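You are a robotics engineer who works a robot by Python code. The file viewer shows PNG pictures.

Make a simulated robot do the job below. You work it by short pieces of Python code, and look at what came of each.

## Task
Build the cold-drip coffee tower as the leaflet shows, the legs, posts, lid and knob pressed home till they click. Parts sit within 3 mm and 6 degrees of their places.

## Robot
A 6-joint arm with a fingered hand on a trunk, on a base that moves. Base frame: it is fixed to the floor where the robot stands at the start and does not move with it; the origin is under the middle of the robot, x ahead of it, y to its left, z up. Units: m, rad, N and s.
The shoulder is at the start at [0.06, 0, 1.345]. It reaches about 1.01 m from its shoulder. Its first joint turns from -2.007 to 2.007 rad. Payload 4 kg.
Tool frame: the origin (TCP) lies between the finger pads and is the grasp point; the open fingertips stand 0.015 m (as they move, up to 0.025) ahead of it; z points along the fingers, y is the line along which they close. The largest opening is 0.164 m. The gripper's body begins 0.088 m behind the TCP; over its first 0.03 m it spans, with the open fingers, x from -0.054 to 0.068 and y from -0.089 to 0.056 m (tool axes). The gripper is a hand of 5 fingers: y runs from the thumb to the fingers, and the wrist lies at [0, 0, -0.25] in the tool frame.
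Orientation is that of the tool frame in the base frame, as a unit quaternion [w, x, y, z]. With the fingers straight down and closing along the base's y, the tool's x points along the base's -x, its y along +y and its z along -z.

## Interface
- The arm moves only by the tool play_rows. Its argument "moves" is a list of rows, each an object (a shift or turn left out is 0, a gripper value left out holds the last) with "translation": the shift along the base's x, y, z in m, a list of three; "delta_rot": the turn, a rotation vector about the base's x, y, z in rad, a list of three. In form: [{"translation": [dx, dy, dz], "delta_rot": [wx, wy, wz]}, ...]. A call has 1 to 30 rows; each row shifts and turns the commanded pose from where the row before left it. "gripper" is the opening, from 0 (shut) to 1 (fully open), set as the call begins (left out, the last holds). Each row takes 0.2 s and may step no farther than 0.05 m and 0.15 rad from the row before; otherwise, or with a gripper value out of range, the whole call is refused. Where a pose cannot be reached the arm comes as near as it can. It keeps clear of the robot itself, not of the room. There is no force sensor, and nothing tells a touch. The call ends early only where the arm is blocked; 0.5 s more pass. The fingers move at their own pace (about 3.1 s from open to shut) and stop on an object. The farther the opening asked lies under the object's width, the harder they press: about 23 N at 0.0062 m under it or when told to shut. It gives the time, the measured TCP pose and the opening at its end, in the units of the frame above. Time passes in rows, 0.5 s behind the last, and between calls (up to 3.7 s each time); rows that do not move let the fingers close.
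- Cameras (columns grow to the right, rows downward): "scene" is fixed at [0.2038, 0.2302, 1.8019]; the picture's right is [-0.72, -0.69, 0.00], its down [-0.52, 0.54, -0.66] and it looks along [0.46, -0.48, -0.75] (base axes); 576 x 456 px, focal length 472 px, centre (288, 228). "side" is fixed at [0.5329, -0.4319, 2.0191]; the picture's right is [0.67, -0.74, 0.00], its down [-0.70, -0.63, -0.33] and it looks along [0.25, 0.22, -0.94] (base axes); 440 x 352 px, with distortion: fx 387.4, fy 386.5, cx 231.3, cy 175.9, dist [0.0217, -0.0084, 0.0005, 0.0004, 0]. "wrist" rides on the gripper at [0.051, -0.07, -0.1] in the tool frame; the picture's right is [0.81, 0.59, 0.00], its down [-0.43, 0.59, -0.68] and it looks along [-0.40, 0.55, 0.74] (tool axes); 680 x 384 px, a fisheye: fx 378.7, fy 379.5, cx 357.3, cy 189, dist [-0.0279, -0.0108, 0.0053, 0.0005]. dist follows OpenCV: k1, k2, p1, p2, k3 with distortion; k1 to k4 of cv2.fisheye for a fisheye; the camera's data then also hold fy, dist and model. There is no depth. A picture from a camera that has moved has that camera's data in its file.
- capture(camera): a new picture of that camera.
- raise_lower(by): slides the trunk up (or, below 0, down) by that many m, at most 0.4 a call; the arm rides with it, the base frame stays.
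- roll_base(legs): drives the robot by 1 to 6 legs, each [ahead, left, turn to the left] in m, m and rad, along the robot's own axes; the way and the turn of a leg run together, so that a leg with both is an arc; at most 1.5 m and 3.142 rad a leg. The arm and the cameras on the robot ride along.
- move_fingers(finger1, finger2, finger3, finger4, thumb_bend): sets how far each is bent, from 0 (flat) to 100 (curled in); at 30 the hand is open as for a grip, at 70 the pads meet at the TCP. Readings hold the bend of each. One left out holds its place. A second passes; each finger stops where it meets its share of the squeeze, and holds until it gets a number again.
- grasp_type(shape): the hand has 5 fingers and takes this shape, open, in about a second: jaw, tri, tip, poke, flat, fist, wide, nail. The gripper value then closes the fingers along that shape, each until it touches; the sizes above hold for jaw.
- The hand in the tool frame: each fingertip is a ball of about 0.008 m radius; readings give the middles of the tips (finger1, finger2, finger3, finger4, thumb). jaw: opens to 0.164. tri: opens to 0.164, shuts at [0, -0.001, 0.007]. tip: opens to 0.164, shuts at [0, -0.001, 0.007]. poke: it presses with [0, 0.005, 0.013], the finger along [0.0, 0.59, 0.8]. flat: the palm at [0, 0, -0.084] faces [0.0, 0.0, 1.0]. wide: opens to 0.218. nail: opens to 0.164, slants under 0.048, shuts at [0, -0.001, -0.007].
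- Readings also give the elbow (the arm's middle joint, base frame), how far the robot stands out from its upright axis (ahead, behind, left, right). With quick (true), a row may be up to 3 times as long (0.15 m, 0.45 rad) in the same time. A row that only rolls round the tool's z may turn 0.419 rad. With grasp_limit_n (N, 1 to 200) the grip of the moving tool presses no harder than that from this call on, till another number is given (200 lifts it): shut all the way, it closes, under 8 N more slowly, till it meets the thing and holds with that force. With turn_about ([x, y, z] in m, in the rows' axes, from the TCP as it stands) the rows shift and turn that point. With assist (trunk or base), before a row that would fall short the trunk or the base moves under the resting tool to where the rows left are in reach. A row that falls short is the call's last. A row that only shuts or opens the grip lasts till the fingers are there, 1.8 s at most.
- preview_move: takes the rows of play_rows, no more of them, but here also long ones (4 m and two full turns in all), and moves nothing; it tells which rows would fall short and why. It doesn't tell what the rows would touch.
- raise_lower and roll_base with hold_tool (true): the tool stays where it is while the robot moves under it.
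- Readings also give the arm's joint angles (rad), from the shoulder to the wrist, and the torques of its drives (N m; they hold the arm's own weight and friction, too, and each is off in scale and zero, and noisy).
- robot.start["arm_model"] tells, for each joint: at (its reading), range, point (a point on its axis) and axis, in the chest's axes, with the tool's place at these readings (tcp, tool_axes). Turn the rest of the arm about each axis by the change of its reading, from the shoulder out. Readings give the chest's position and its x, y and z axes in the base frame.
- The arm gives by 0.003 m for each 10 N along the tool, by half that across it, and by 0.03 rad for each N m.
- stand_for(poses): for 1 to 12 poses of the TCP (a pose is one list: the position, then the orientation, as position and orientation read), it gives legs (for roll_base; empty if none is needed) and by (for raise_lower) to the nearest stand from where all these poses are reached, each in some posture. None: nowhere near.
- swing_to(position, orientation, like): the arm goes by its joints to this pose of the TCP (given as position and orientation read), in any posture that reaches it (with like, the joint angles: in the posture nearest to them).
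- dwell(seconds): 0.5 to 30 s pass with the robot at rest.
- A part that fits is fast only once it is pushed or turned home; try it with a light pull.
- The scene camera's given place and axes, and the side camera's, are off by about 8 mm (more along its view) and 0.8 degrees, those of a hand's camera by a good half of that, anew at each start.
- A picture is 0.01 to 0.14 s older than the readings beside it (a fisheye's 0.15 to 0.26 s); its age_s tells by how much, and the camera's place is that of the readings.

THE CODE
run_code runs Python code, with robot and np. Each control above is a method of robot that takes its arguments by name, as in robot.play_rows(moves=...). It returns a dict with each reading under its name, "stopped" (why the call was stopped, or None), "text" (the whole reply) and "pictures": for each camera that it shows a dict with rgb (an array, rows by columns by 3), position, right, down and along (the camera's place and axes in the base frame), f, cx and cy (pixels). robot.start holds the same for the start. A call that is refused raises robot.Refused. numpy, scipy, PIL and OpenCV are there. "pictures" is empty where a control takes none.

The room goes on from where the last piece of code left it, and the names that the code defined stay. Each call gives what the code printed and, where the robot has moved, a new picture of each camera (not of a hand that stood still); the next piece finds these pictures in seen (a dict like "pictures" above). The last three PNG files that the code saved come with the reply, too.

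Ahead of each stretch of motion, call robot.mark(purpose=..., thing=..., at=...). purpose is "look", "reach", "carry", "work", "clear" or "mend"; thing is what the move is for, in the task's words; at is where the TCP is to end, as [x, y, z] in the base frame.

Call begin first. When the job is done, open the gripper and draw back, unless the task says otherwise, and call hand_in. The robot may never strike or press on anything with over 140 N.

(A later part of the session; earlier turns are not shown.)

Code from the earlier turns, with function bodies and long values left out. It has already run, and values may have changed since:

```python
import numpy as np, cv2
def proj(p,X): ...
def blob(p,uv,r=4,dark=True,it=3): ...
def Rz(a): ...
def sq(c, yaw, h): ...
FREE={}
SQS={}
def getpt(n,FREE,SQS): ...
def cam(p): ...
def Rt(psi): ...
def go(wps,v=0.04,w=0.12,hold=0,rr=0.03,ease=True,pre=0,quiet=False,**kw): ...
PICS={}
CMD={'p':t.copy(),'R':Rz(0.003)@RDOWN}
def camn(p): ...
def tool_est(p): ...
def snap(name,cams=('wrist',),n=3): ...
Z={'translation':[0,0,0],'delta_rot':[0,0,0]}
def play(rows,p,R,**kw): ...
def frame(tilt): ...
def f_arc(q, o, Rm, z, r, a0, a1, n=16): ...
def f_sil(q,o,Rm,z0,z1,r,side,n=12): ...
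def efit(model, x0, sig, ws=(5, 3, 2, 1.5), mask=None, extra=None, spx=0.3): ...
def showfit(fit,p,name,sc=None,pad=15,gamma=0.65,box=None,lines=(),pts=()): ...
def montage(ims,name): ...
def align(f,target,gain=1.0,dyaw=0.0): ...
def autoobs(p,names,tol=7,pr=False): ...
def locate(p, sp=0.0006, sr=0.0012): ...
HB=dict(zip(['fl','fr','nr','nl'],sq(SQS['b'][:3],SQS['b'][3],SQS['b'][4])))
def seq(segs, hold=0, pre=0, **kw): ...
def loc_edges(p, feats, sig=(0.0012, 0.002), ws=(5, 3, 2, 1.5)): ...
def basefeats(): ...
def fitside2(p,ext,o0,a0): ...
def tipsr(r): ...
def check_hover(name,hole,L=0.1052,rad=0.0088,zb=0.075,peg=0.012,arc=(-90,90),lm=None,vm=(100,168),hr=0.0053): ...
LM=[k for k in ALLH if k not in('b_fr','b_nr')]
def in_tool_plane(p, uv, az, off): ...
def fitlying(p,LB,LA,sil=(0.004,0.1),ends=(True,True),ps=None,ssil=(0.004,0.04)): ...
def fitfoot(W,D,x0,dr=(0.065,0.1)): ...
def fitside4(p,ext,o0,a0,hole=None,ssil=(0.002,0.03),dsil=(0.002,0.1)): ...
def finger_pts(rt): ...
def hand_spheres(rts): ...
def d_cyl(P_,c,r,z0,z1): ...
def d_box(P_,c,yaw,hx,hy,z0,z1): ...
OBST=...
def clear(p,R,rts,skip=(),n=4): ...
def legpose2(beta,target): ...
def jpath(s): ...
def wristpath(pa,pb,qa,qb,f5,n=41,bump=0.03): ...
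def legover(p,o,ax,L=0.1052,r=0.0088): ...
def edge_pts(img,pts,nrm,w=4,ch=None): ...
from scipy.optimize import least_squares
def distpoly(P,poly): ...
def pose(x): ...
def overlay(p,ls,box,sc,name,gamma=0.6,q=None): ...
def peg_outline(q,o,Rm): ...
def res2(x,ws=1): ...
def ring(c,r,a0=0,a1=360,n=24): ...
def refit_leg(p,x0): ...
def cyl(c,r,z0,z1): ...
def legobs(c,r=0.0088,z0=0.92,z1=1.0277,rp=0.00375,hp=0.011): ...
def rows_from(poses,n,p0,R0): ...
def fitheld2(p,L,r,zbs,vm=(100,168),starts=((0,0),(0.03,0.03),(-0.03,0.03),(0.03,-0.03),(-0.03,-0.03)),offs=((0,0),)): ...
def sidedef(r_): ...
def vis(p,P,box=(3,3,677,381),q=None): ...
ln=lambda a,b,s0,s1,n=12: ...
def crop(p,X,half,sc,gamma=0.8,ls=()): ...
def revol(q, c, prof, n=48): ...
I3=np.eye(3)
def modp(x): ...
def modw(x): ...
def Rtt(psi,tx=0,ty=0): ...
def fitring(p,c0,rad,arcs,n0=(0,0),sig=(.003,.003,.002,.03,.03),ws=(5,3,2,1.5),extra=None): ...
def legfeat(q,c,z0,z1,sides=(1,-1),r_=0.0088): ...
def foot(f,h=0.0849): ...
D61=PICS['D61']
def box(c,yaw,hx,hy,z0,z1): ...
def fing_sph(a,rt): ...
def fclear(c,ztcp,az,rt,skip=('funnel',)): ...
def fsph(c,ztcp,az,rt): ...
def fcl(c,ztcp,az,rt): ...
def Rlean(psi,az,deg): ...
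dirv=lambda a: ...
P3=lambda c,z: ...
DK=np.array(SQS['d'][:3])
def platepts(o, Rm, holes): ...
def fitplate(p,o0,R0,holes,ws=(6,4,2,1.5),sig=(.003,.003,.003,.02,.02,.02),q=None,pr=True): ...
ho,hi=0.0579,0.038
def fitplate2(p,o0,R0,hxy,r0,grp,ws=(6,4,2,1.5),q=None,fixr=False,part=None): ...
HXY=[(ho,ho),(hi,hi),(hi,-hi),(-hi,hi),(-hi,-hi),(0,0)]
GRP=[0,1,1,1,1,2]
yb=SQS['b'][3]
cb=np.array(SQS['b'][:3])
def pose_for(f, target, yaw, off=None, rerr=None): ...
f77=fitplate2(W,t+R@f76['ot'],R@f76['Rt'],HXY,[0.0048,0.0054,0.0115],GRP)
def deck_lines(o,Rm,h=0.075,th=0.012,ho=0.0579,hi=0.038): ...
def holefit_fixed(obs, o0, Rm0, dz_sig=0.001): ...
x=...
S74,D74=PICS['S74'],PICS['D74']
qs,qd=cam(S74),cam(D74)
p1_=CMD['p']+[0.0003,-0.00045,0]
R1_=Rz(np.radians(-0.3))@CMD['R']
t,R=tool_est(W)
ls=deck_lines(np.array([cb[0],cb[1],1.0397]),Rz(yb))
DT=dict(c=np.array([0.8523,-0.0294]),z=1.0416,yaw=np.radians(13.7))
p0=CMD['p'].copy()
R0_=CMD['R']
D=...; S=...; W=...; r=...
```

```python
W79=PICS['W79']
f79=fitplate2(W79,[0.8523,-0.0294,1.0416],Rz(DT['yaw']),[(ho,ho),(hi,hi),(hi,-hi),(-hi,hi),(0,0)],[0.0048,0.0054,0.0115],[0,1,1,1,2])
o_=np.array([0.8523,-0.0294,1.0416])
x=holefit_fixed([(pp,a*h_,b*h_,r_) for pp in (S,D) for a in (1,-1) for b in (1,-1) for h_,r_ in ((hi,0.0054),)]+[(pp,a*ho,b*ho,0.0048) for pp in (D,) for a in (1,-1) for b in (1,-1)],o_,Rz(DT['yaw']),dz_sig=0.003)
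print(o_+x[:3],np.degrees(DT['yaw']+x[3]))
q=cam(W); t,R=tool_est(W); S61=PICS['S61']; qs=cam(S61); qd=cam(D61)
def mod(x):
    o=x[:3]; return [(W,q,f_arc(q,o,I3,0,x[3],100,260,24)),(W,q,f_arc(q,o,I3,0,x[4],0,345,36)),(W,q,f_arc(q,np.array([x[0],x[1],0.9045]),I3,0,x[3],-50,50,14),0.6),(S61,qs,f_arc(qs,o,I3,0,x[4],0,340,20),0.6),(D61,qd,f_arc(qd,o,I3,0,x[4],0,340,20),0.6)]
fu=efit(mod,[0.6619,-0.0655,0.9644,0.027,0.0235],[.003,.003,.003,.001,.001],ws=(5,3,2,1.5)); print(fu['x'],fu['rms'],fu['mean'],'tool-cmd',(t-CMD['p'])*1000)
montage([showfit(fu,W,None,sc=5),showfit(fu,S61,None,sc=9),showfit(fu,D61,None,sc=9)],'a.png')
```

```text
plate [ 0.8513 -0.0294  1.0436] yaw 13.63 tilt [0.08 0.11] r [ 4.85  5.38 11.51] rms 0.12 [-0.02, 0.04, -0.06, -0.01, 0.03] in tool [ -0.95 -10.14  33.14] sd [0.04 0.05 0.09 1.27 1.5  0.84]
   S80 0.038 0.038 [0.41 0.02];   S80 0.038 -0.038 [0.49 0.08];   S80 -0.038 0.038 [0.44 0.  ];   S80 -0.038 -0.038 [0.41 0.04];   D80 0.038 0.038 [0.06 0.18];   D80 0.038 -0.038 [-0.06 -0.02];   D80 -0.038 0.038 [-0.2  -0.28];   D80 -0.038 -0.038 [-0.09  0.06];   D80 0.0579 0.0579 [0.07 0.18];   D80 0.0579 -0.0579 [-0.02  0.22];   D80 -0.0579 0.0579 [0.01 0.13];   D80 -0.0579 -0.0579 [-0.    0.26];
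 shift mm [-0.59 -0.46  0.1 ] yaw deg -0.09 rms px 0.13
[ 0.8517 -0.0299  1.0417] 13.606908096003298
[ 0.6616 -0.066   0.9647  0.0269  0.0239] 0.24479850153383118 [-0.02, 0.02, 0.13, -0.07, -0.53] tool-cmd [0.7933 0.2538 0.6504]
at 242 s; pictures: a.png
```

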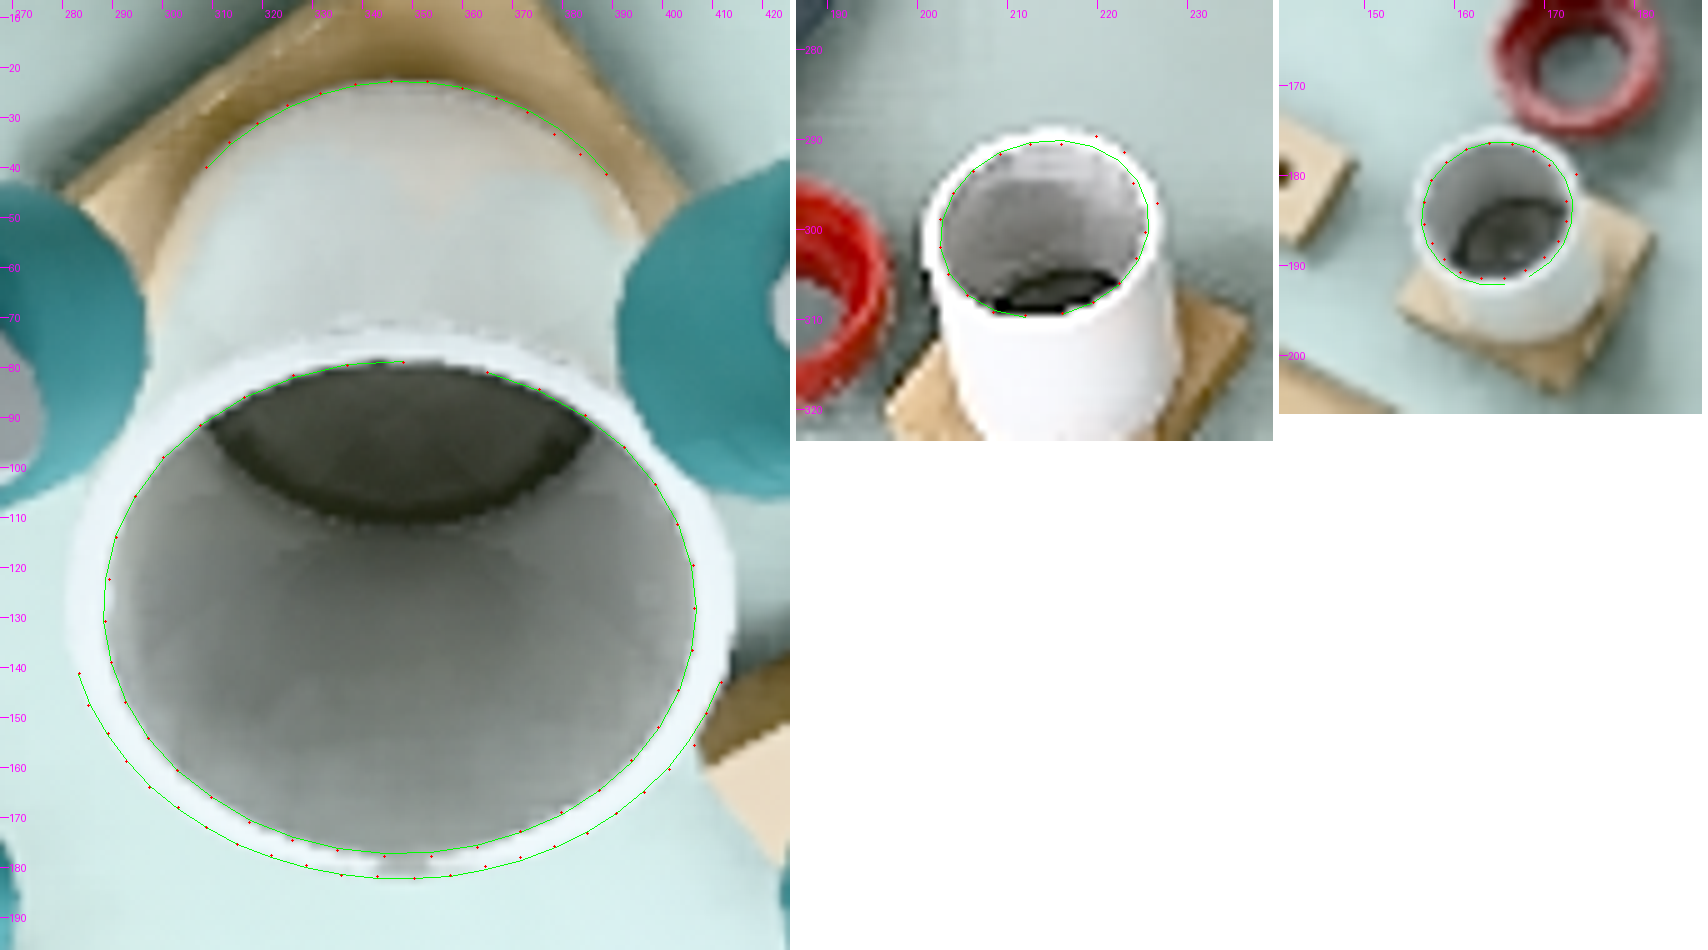

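```python
SQS['d']=np.array([0.852,-0.0296,1.0418,np.radians(13.63),0.0579,0.038]); LM[:]=[k for k in LM if k[0]=='u']+['e_fl','e_fr','e_nr','e_nl']
print(getpt('e_fl',FREE,SQS))
off=t-CMD['p']; pgu=np.array([0.6616,-0.066,0.9555])-off
r=go([(pgu+[0,0,0.022],Rt(14)),(pgu,Rt(14))],v=0.011,rr=0.003)
r=play([Z]*6,CMD['p'],CMD['R'],gripper=0,grasp_limit_n=12); sidedef(r)
rr=np.hypot(*np.array(r['fingertips'])[:,:2].T)
if 0.030<rr.min() and rr.max()<0.036:
    robot.mark(purpose='carry',thing='cup',at=[0.852,-0.0296,1.093])
    p0=CMD['p'].copy(); ph=np.array([0.852-0.0008,-0.0296-0.0012,1.113])
    r=seq([([(p0+[0,0,0.02],Rt(14))],dict(v=0.006,ease=False)),([(p0+[0.004,0,0.172],Rt(14)),(ph+[-0.006,-0.001,0.018],Rt(14)),(ph,Rt(14))],dict(v=0.028,rr=0.025))],hold=2); sidedef(r)
    W,S,D=snap('81',('wrist','scene','side'))
```

```text
[0.88   0.0163 1.0418]
t 243.8 cmd [ 0.6608 -0.0663  0.9548] read-cmd [1.6 0.5 1.3] rot [-4.9  7.5 -5.8] gap 0.0634
   bend [54.0, 54.0, 54.0, 54.0, 55.0] tq [-1.01, -19.82, -0.27, -4.79, -0.09, 0.0, -0.01] q [-0.71, 0.745, 0.0, 2.075, 0.01, 0.326, -1.108] chest [0.2767, -0.3463, 1.3451]
t 245.6 cmd [ 0.6608 -0.0663  0.9548] read-cmd [1.6 0.6 1.2] rot [-4.7  5.5 -3.8] gap 0.0479
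   bend [59.0, 58.0, 58.0, 58.0, 58.0] tq [-0.74, -20.48, -0.29, -5.01, -0.01, 0.09, -0.1] q [-0.71, 0.745, 0.0, 2.075, 0.01, 0.325, -1.108] chest [0.2767, -0.3462, 1.3451]
   r [31.2 32.9 33.2 32.5 31.2] side [ 0.  -0.4 -0.  -0.2  0.4] z [6.5 6.9 6.8 5.7 6.1]
t 249.7 cmd [ 0.8512 -0.0308  1.113 ] read-cmd [ 0.6  0.8 -1.2] rot [-4.9  7.5 -3.8] gap 0.0478
   bend [59.0, 58.0, 58.0, 58.0, 59.0] tq [-0.69, -25.11, -0.28, -9.16, -0.05, -0.05, -0.03] q [-0.55, 0.728, 0.0, 1.506, 0.003, 0.913, -1.262] chest [0.2772, -0.3464, 1.3437]
   r [31.2 32.2 33.2 32.5 31.1] side [ 0.6  0.6  0.3 -0.2 -0.1] z [6.8 6.2 6.5 5.7 7.8]
   snap 81 cam-cmd [ 1.2 -0.5  0.2] rot [-0.9  8.3 -4.4]
at 250 s; pictures: scene, wrist, side
```

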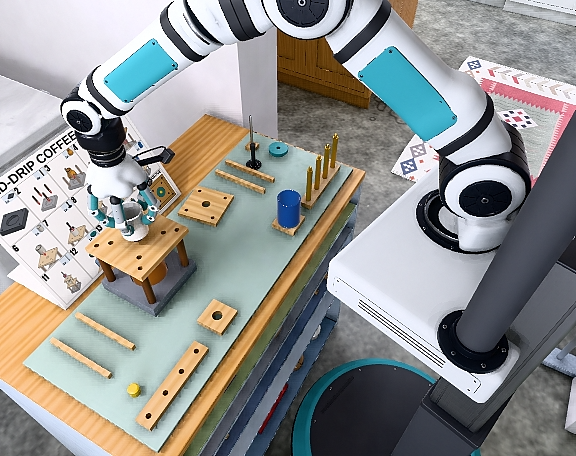

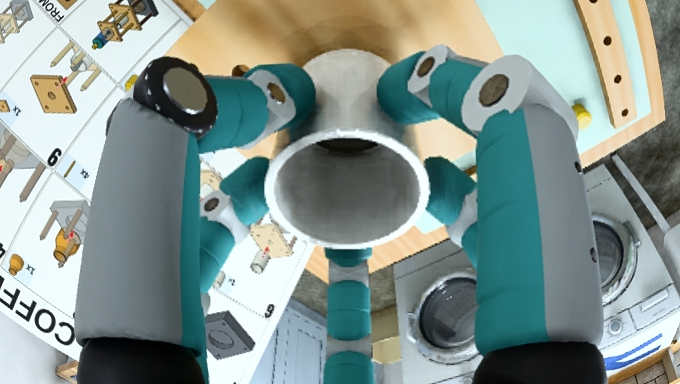

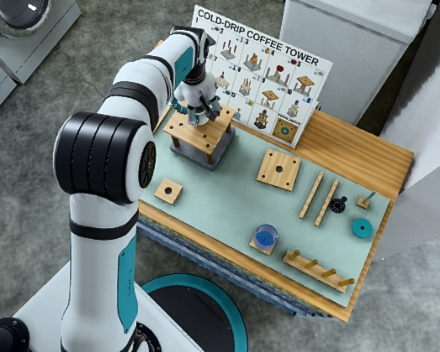

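```python
q=cam(W); od=np.array(SQS['d'][:3]); CD=np.array(sq(SQS['d'][:3],SQS['d'][3],0.075)); print(np.round(proj(q,CD)))
# the deck's true half size, from the picture before the grip
W74=PICS['W74']; q74=camn(W74)
def mh(x):
    Cq=np.array(sq([0.8023,0.1549,0.9188],0.2453,x[0])); return [(W74,q74,ln(Cq[1],Cq[2],0.12,0.36,10)),(W74,q74,ln(Cq[3],Cq[2],0.1,0.22,6)),(W74,q74,ln(Cq[3],Cq[2],0.36,0.45,6))]
fh=efit(mh,[0.075],[0.002],ws=(4,2,1.5)); print(fh['x'],fh['rms'],fh['mean']); DH=fh['x'][0]
CD=np.array(sq(SQS['d'][:3],SQS['d'][3],DH))
fe=[vis(W,ln(CD[1],CD[2],0.03,0.3,12)),vis(W,ln(CD[3],CD[2],0.15,0.4,12))]
overlay(W,fe+deck_lines(od,Rz(SQS['d'][3]),h=DH),(130,0,560,260),3,'a.png',gamma=0.8)
```

```text
[[ 326.  228.]
 [ 150.   71.]
 [ 387. -126.]
 [ 533.  119.]]
[0.0749] 0.07740419309204051 [0.01, 0.08, -0.06]
at 250 s; pictures: a.png
```

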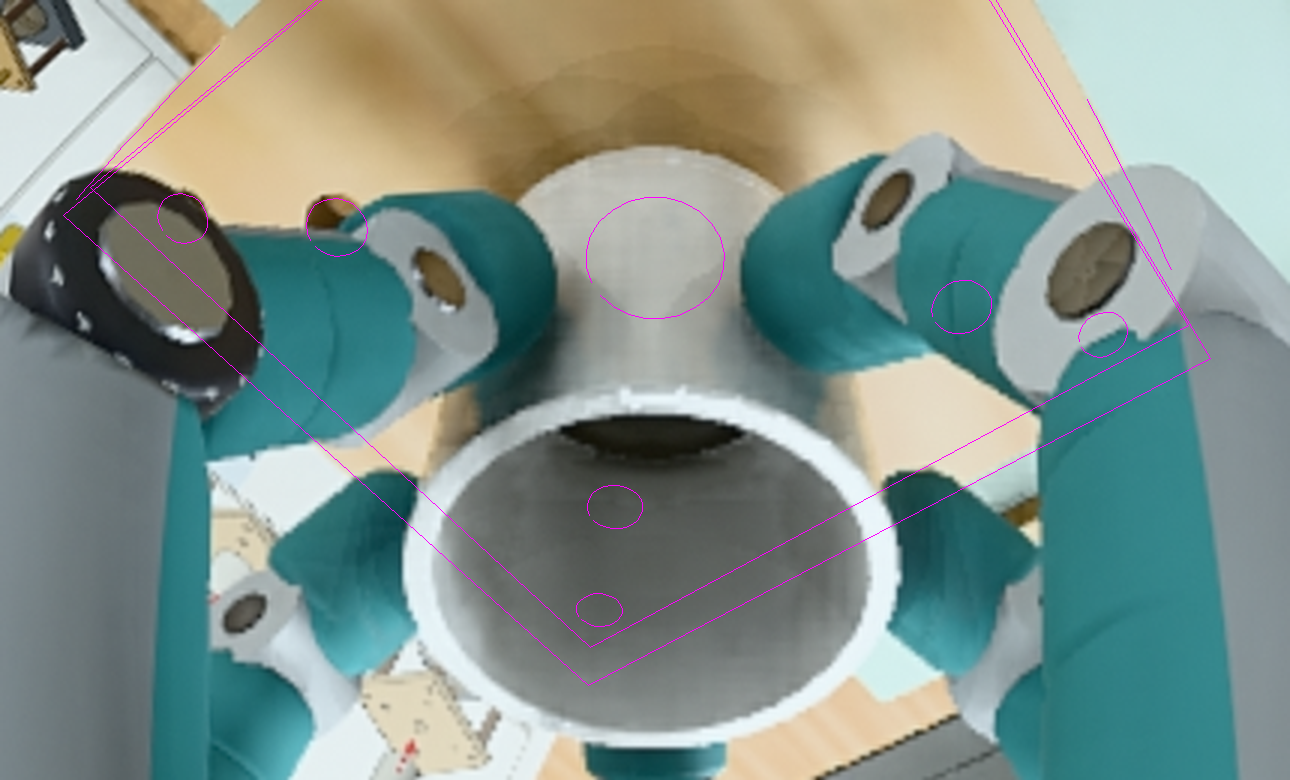

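```python
efr=getpt('e_fr',FREE,SQS)
fe=[vis(W,ln(CD[1],CD[2],0.11,0.38,14)),vis(W,ln(CD[3],CD[2],0.27,0.46,12)),f_arc(q,efr,I3,0,0.0054,-100,0,8) ]
print(np.round(proj(q,fe[2])[[0,-1]]), np.round(proj(q,f_arc(q,efr,I3,0,0.0054,0,100,8))[[0,-1]]))
uv=proj(q,ring(efr,0.0054,0,360,37)); Pr=ring(efr,0.0054,0,360,37); k=np.where((uv[:,1]<74)&(uv[:,0]<248))[0]; print(k)
fe[2]=Pr[k] if (np.diff(k)==1).all() else np.roll(Pr[:-1],-k[np.where(np.diff(k)>1)[0][0]+1],axis=0)[:len(k)-1]
fl_=loc_edges(W,fe,ws=(3,2,1.5)); t,R=tool_est(W)
fcu=fitring(W,t+[0,0,0.009],0,[(0,0.027,95,265),(0,0.024,-60,60),(0,0.024,80,280),(-0.0602,0.027,-42,42)],sig=(.003,.003,.003,.03,.03),ws=(6,4,2,1.5))
bot=fcu['o']-0.0602*fcu['ax']; print('bottom - hole',(bot-od)*1000,'tool-cmd',(t-CMD['p'])*1000)
qs=cam(S); qd=cam(D); Rm=frame(fcu['x'][3:5])
ls=[ring(bot,0.027,n=48),ring(od,0.0115),ring(bot-0.011*fcu['ax'],0.009)]
montage([showfit(fcu,W,None,sc=3),crop(S,od+[0,0,0.02],22,14,ls=ls),crop(D,od+[0,0,0.02],18,16,ls=ls)],'a.png')
montage([crop(S,[0.6619,-0.0655,0.904],20,14,ls=[ring([0.6616,-0.066,0.9045],0.0115)]),crop(PICS['W74'],DK,60,5)],'b.png')
```

```text
[[250.  82.]
 [246.  67.]] [[246.  67.]
 [232.  72.]]
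[21 22 23 24 25 26 27 28 29 30 31 32]
  loc W81 [ 0.1   0.69  0.22  0.28 -0.08  0.05] rms 0.10 [-0.04, 0.0, -0.0]
ring [ 0.852  -0.0296  1.1223] tilt [0.29 0.45] sd [0.03 0.05 0.06 1.39 0.97] rms 0.15 [0.2, 0.0, -0.16, 0.06] in tool [ 0.2  0.5 -9.5]
bottom - hole [-0.3368 -0.4234 20.292 ] tool-cmd [ 1.0438  0.8027 -0.197 ]
at 250 s; pictures: a.png, b.png
```

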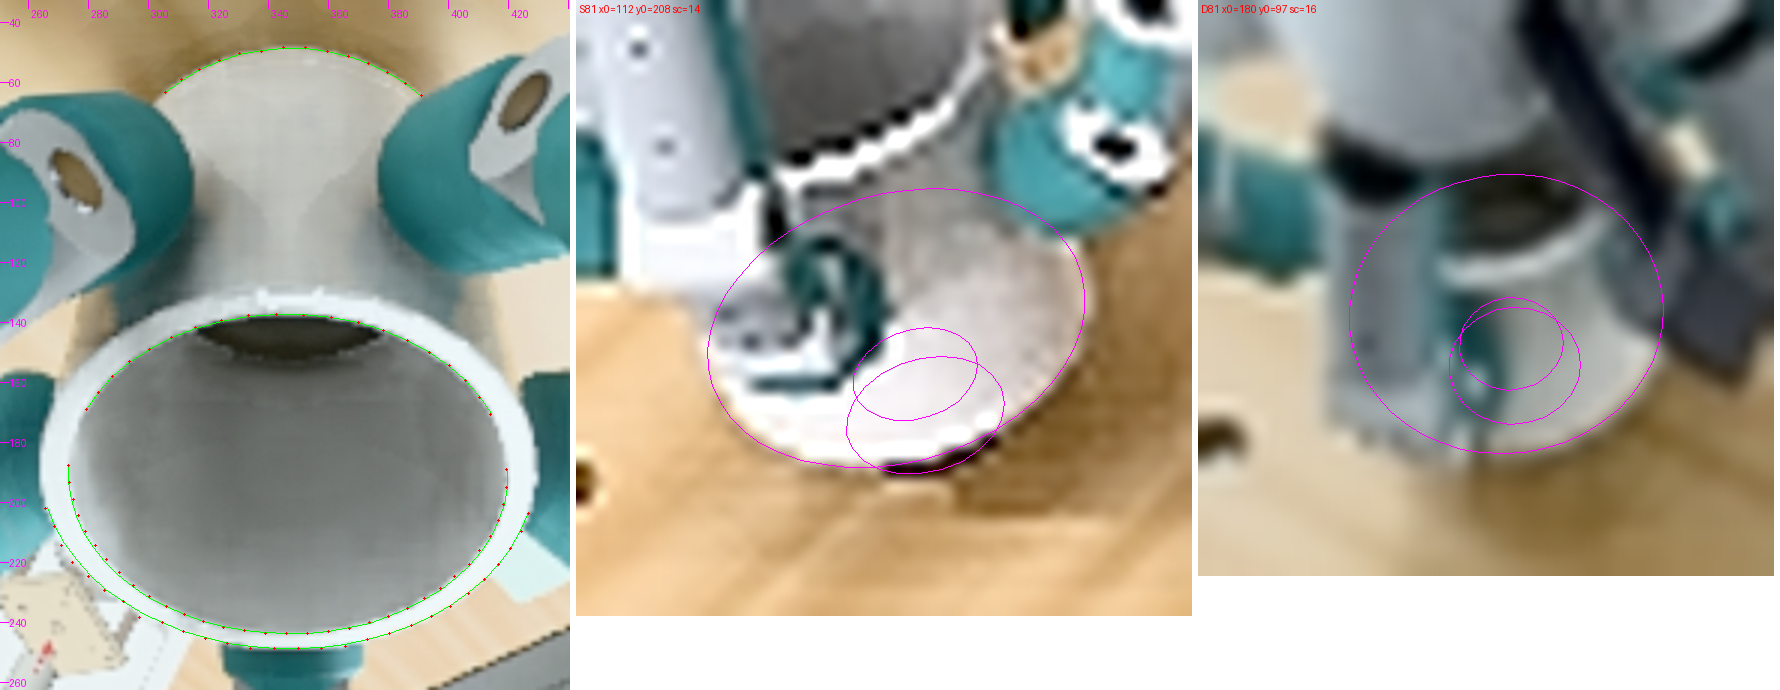

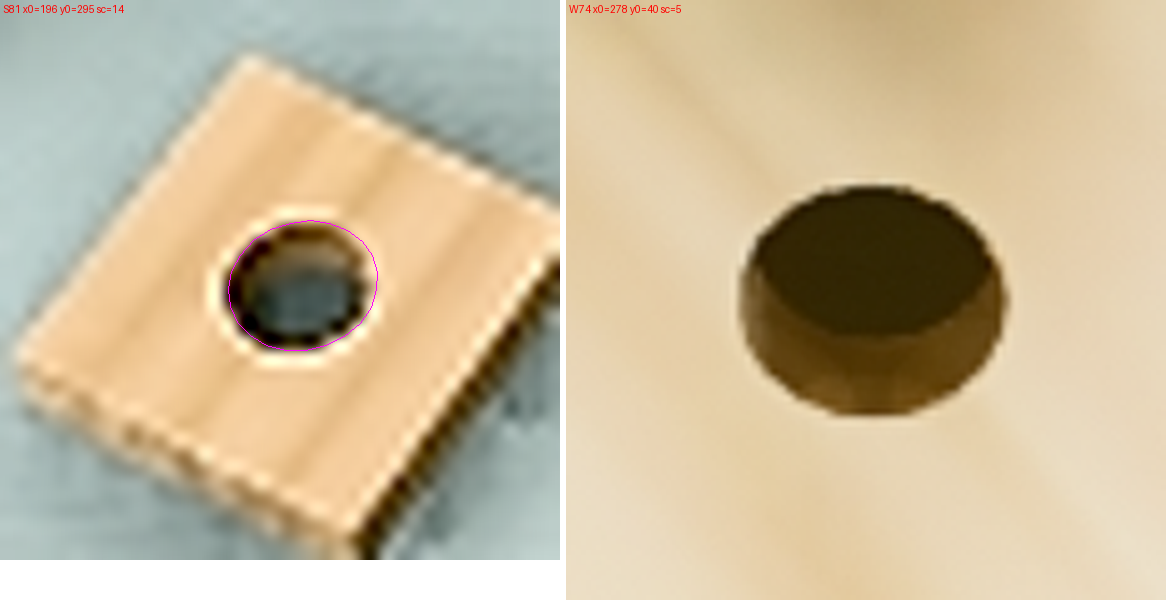

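```python
fa2=dict(fcu); fa2['o']=bot; pn,Rn=align(fa2,od); print(pn)
r=seq([([(pn+[0,0,0.014],Rn)],dict(v=0.0032,ease=False)),([(pn+[0,0,0.0045],Rn)],dict(v=0.0025,ease=False))],hold=1); sidedef(r)
if r['position'][2]-CMD['p'][2]<0.0016 and r['joint torques'][1]<-24.3:
    r=go([(pn+[0,0,-0.0012],Rn)],v=0.002,ease=False,hold=2); sidedef(r)
W,S=snap('82',('wrist','scene')); q=cam(W)
fe=[vis(W,ln(CD[1],CD[2],0.16,0.4,14)),vis(W,ln(CD[3],CD[2],0.35,0.52,12))]
fl_=loc_edges(W,fe,ws=(4,3,2,1.5)); t,R=tool_est(W)
fcu2=fitring(W,t+[0,0,0.0095],0,[(0,0.027,95,265),(0,0.024,-60,60),(0,0.024,80,280),(-0.0602,0.027,-42,42)],sig=(.003,.003,.003,.03,.03),ws=(4,2,1.5))
bot=fcu2['o']-0.0602*fcu2['ax']; print('bottom - hole',(bot-od)*1000,'tool-cmd',(t-CMD['p'])*1000)
overlay(W,fe+[ring(od,0.027,n=48)],(130,0,560,260),3,'a.png',gamma=0.8)
```

```text
[ 0.8513 -0.0308  1.0927]
t 251.3 cmd [ 0.8513 -0.0308  1.0972] read-cmd [ 0.5  1.4 -0. ] rot [-1.6  3.9 -5.8] gap 0.0478
   bend [59.0, 58.0, 58.0, 58.0, 59.0] tq [-0.44, -25.48, -0.59, -8.92, 0.0, -0.01, -0.07] q [-0.55, 0.742, 0.0, 1.525, 0.007, 0.866, -1.265] chest [0.2773, -0.3463, 1.3437]
   r [31.  32.3 33.5 32.5 30.6] side [-0.   0.5 -0.6 -0.2  0.2] z [5.7 6.6 7.3 5.7 6. ]
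t 252.4 cmd [ 0.8513 -0.0308  1.0915] read-cmd [1.4 2.3 0.7] rot [-1.6  3.9 -5.8] gap 0.0480
   bend [59.0, 58.0, 58.0, 58.0, 59.0] tq [-0.93, -23.88, -0.1, -9.49, 0.06, -0.02, -0.05] q [-0.55, 0.754, 0.0, 1.52, 0.005, 0.859, -1.262] chest [0.2772, -0.3465, 1.3438]
   r [31.1 33.9 33.9 32.5 30.6] side [ 0.4  0.9  0.6 -0.2  0.2] z [6.8 6.2 7.2 5.7 6. ]
   snap 82 cam-cmd [-0.9  0.6  1.2] rot [ 0.9  1.6 -4.9]
  loc W82 [-0.14  0.16  0.21  0.06 -0.    0.1 ] rms 0.08 [-0.0, -0.01]
ring [ 0.8514 -0.0285  1.1018] tilt [-0.11 -0.16] sd [0.04 0.06 0.07 1.79 1.09] rms 0.26 [0.28, -0.04, -0.34, 0.11] in tool [ 0.2  0.8 -9.4]
bottom - hole [-0.5074  1.2416 -0.1604] tool-cmd [0.5013 1.6087 0.9093]
at 252 s; pictures: scene, wrist, side, a.png
```

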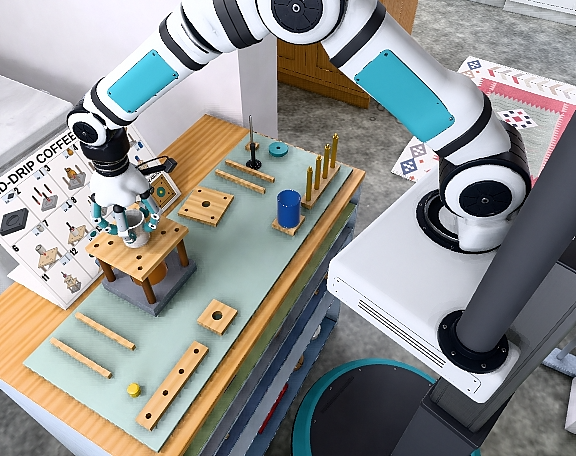

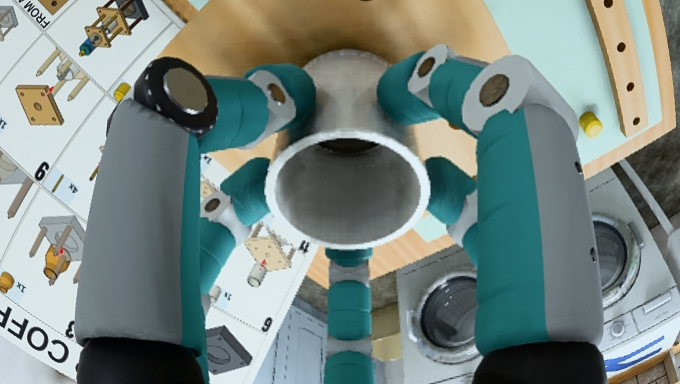

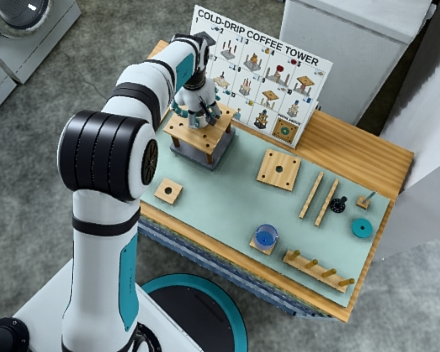

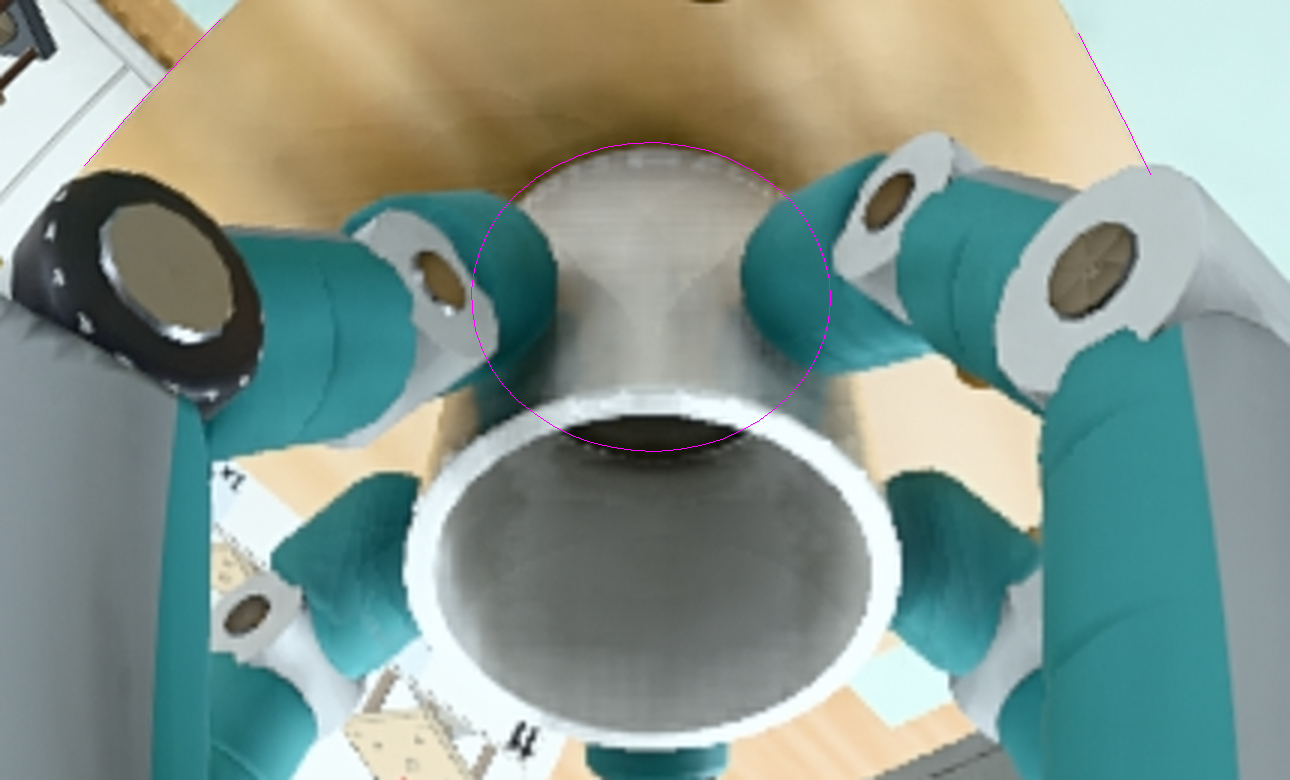

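```python
Xp=np.array([0.9653,-0.4706,0.93]); S74,D74=PICS['S74'],PICS['D74']; S81,D81=PICS['S81'],PICS['D81']
ls=[ring([0.9653,-0.4706,0.8948],0.022,n=36),ring([0.9653,-0.4706,0.9707],0.007),ring([1.0197,-0.5195,1.0109],0.003),ring([1.0229,-0.5209,0.9037],0.003),ring([0.954,-0.563,0.908],0.028,n=36)]
montage([crop(S81,[0.98,-0.51,0.94],36,11,ls=ls),crop(D81,[0.98,-0.51,0.94],36,11,ls=ls)],'a.png')
overlay(PICS['W63'],ls,(0,0,200,260),4,'b.png',gamma=0.6)
# the leaflet's drawings of the parts
montage([overlay(PICS['W46'],[],(190,20,340,100),6,None,gamma=1.0),overlay(PICS['W45'],[],(400,0,520,70),6,None,gamma=1.0)],'c.png')
```

```text
at 252 s; pictures: a.png, b.png, c.png
```

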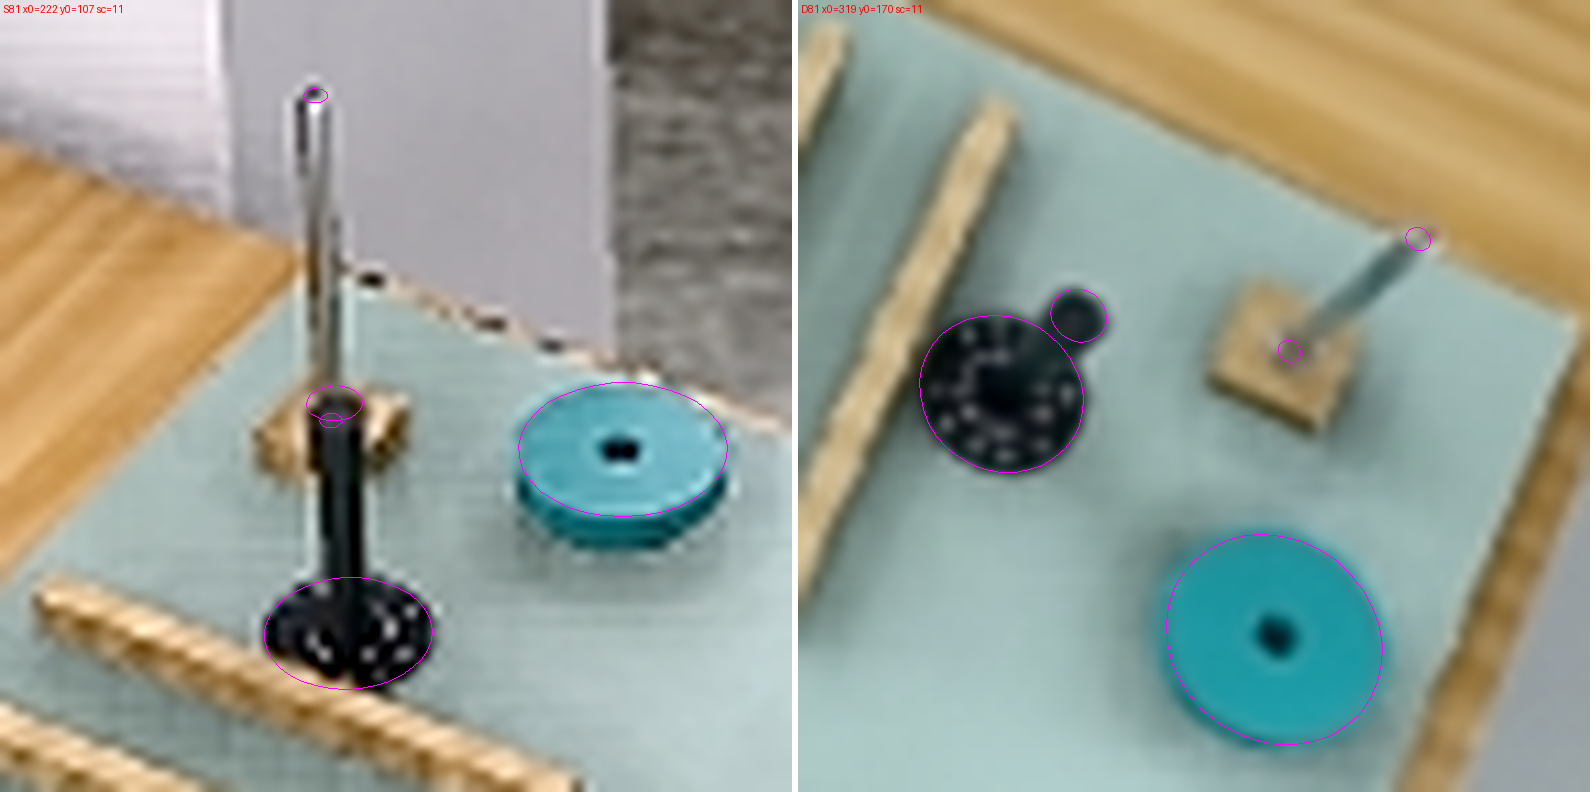

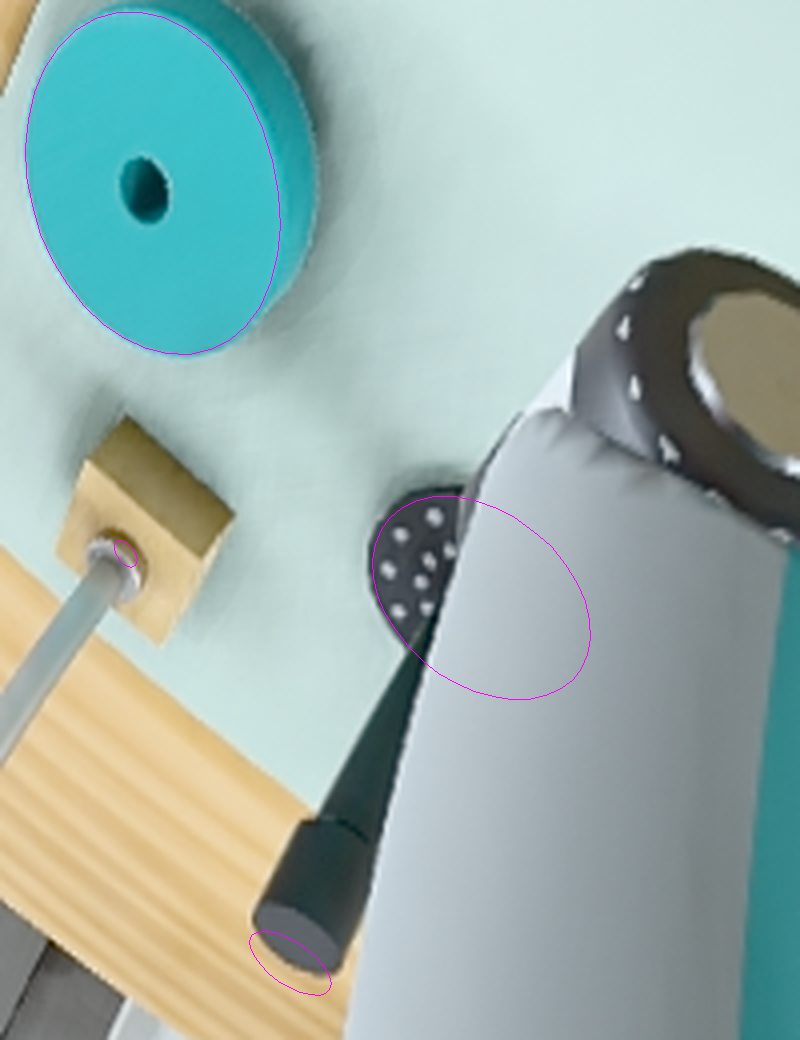

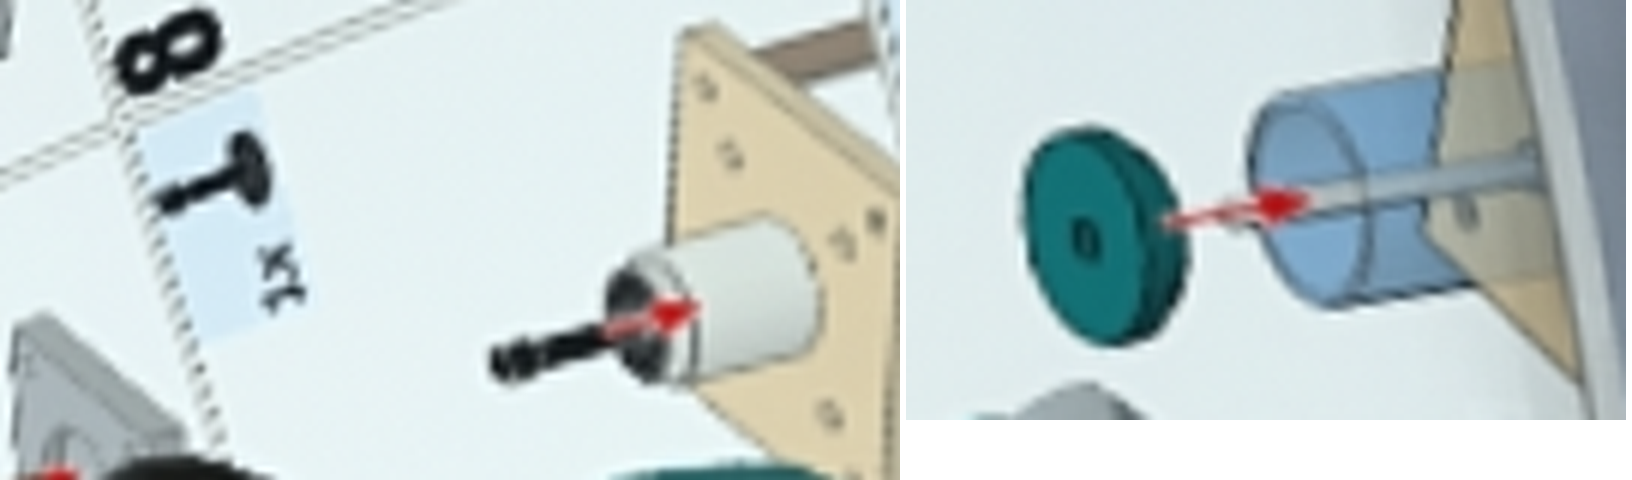

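```python
OBST['cup']=cyl([0.8515,-0.0286],0.027,1.04,1.102)
robot.mark(purpose='clear',thing='cup',at=[0.8513,-0.0308,1.13])
p0=CMD['p'].copy(); R0_=CMD['R']
r=play([Z]*3,p0,R0_,gripper=0.28); sidedef(r)
if min(np.hypot(*np.array(r['fingertips'])[:,:2].T))>0.0355:
    robot.mark(purpose='reach',thing='plunger',at=[0.9655,-0.471,0.968])
    pp_=np.array([0.9655-0.0003,-0.471-0.001,1.0])
    r=go([(p0+[0,0,0.04],R0_),(np.array([0.88,-0.15,1.135]),Rt(14)),(pp_+[-0.004,0.015,0.055],Rt(14)),(pp_,Rt(14))],v=0.04,hold=2,rr=0.02); sidedef(r)
    W,S,D=snap('83',('wrist','scene','side'))
    autoobs(W,[k for k in LM if k[0]=='u']); locate(W)
    overlay(W,ls,(220,0,480,200),5,'a.png',gamma=0.6)
```

```text
t 254.0 cmd [ 0.8513 -0.0308  1.0915] read-cmd [1.2 2.3 0.6] rot [-1.3  1.9 -5.8] gap 0.0606
   bend [55.0, 55.0, 55.0, 55.0, 56.0] tq [-0.63, -24.68, -0.23, -8.94, 0.03, 0.08, -0.04] q [-0.55, 0.754, 0.0, 1.522, 0.007, 0.857, -1.264] chest [0.2772, -0.3464, 1.3437]
   r [38.9 38.4 39.8 38.7 37.7] side [-0.7 -0.9 -0.5 -0.1  0.1] z [5.2 7.5 5.7 6.3 7.2]
t 258.3 cmd [ 0.9652 -0.472   1.    ] read-cmd [1.4 1.2 2.1] rot [ 2.   0.2 -3.8] gap 0.0607
   bend [55.0, 55.0, 55.0, 55.0, 56.0] tq [-1.21, -26.91, -0.33, -8.7, 0.0, -0.07, -0.06] q [0.194, 1.007, 0.0, 1.316, 0.003, 0.819, -2.007] chest [0.2783, -0.3478, 1.3446]
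   r [38.9 38.4 39.8 38.7 37.7] side [-0.7 -0.9 -0.5 -0.1  0.1] z [5.2 7.5 5.7 6.3 7.2]
   snap 83 cam-cmd [1.  0.9 2.6] rot [ 2.9  0.1 -6.2]
  obs W83 {'u_fl': [-0.7, 0.0], 'u_fr': [-0.7, 0.2]}
  locate W83 [ 0.36 -0.16 -0.15  0.01 -0.62 -0.02] rms 0.07 []
at 258 s; pictures: scene, wrist, side, a.png
```

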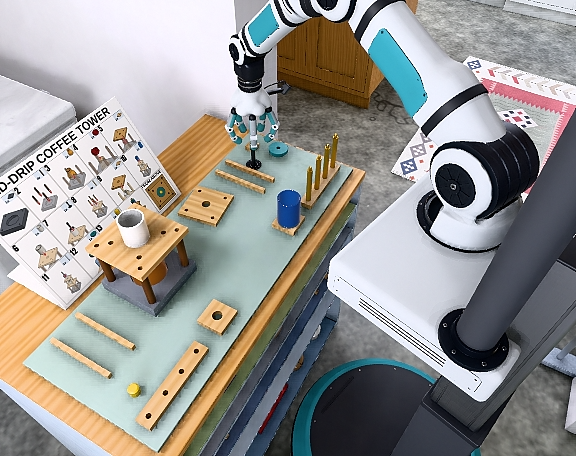

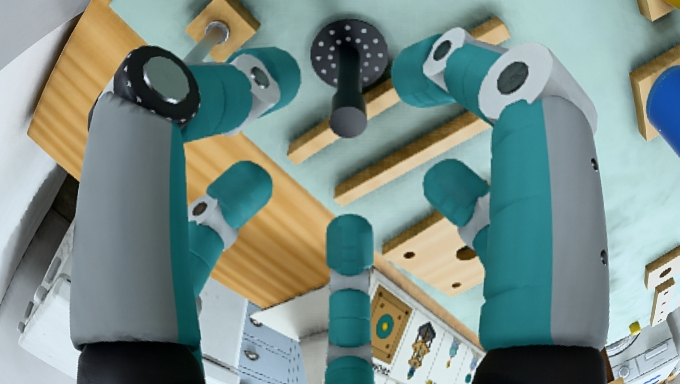

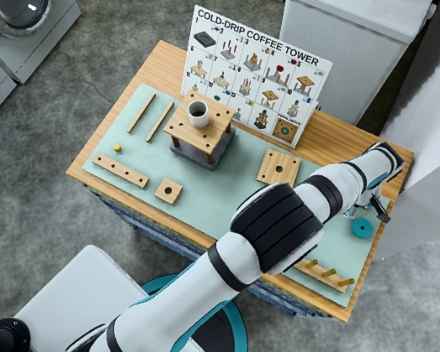

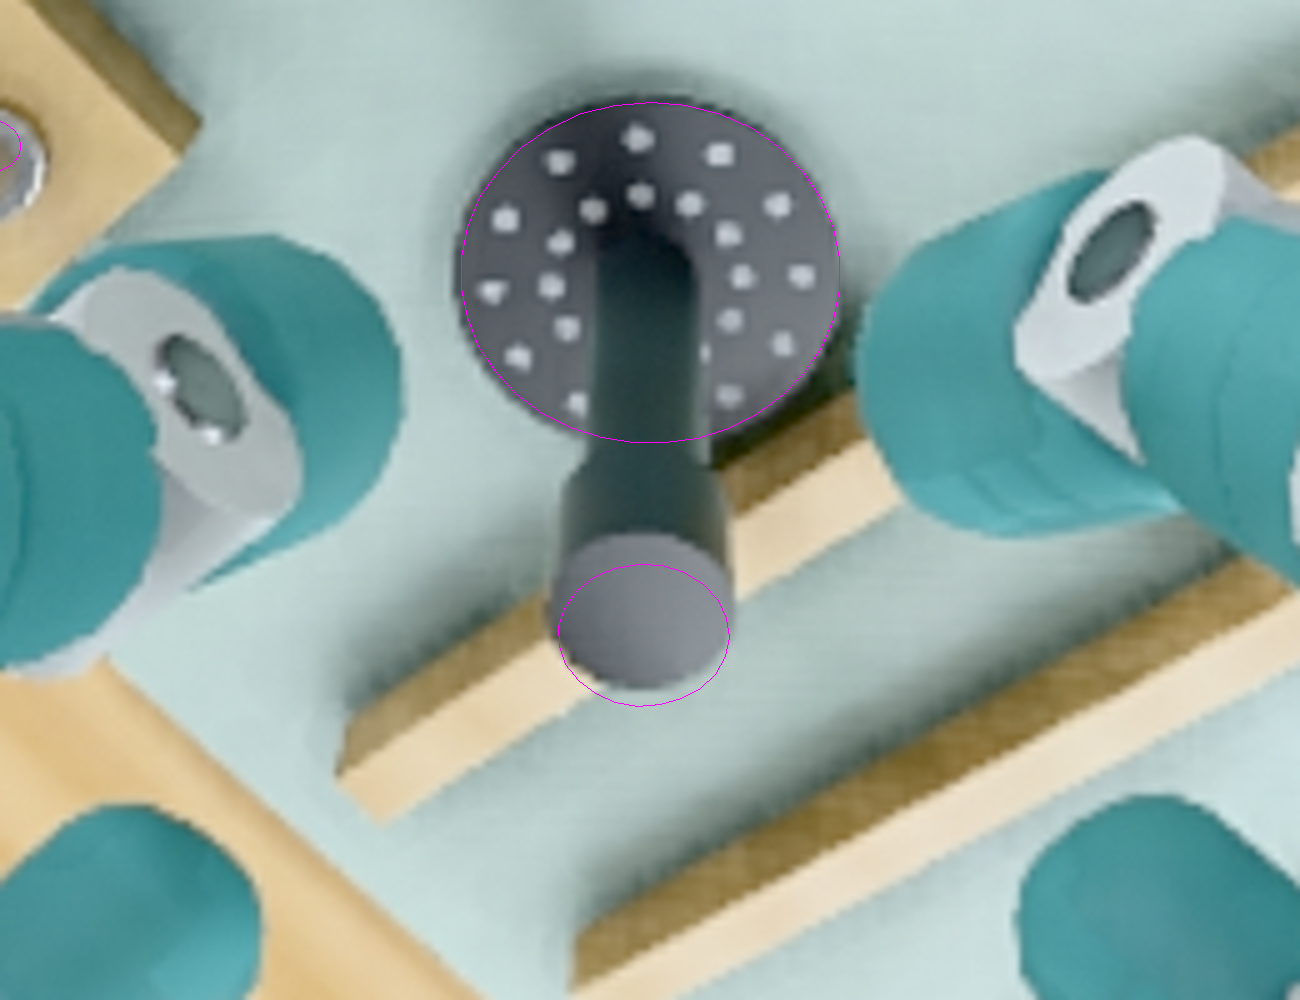

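```python
q=camn(W); t,R=tool_est(W); W63=PICS['W63']; q63=camn(W63)
def mod(x):
    c=x[:2]; od_=np.array([*c,x[2]]); ot_=np.array([*c,x[4]])
    F=[(W,q,f_arc(q,od_,I3,0,x[3],-150,-70,12)),(W,q,f_arc(q,od_,I3,0,x[3],70,110,8)),(W,q,f_arc(q,np.array([*c,0.891]),I3,0,x[3],-40,40,10),0.4),
       (W,q,f_arc(q,ot_,I3,0,x[5],0,350,30)),(W,q,f_sil(q,od_,I3,0.045,0.053,x[6],1,4)),(W,q,f_sil(q,od_,I3,0.045,0.053,x[6],-1,4)),
       (W,q,f_arc(q,ot_,I3,-x[7],x[5],50,80,4)),(W,q,f_arc(q,ot_,I3,-x[7],x[5],-80,-50,4)),
       (W63,q63,f_arc(q63,ot_,I3,0,x[5],0,350,24),0.7)]
    return F
fpl=efit(mod,[0.9662,-0.4712,0.894,0.0222,0.9675,0.0076,0.0055,0.015],[.002,.002,.002,.001,.003,.001,.001,.004],ws=(4,3,2,1.5)); print(fpl['x'],fpl['sd']*1000,fpl['rms'],fpl['mean'],'tool-cmd',(t-CMD['p'])*1000)
W80=PICS['W80']; q80=cam(W80)
ffl=efit(lambda x:[(W80,q80,f_arc(q80,np.array([0.6616,-0.066,x[0]]),I3,0,0.0239,130,230,16))],[0.912],[0.01],ws=(10,6,3,2)); print('cup floor',ffl['x']-0.9045,ffl['rms'])
montage([showfit(fpl,W,None,sc=6),showfit(fpl,W63,None,sc=8),showfit(ffl,W80,None,sc=5)],'a.png')
```

```text
[ 0.9657 -0.4705  0.895   0.0226  0.9668  0.0079  0.0069  0.0156] [0.0509 0.0765 0.4188 0.1013 0.1044 0.0315 0.1085 0.3752] 0.22520151270786318 [-0.01, 0.13, -0.81, 0.01, 0.63, 0.06, -0.14, -0.71, -0.01] tool-cmd [0.7255 1.0128 2.3719]
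cup floor [0.0047] 0.237040400587683
at 258 s; pictures: a.png
```

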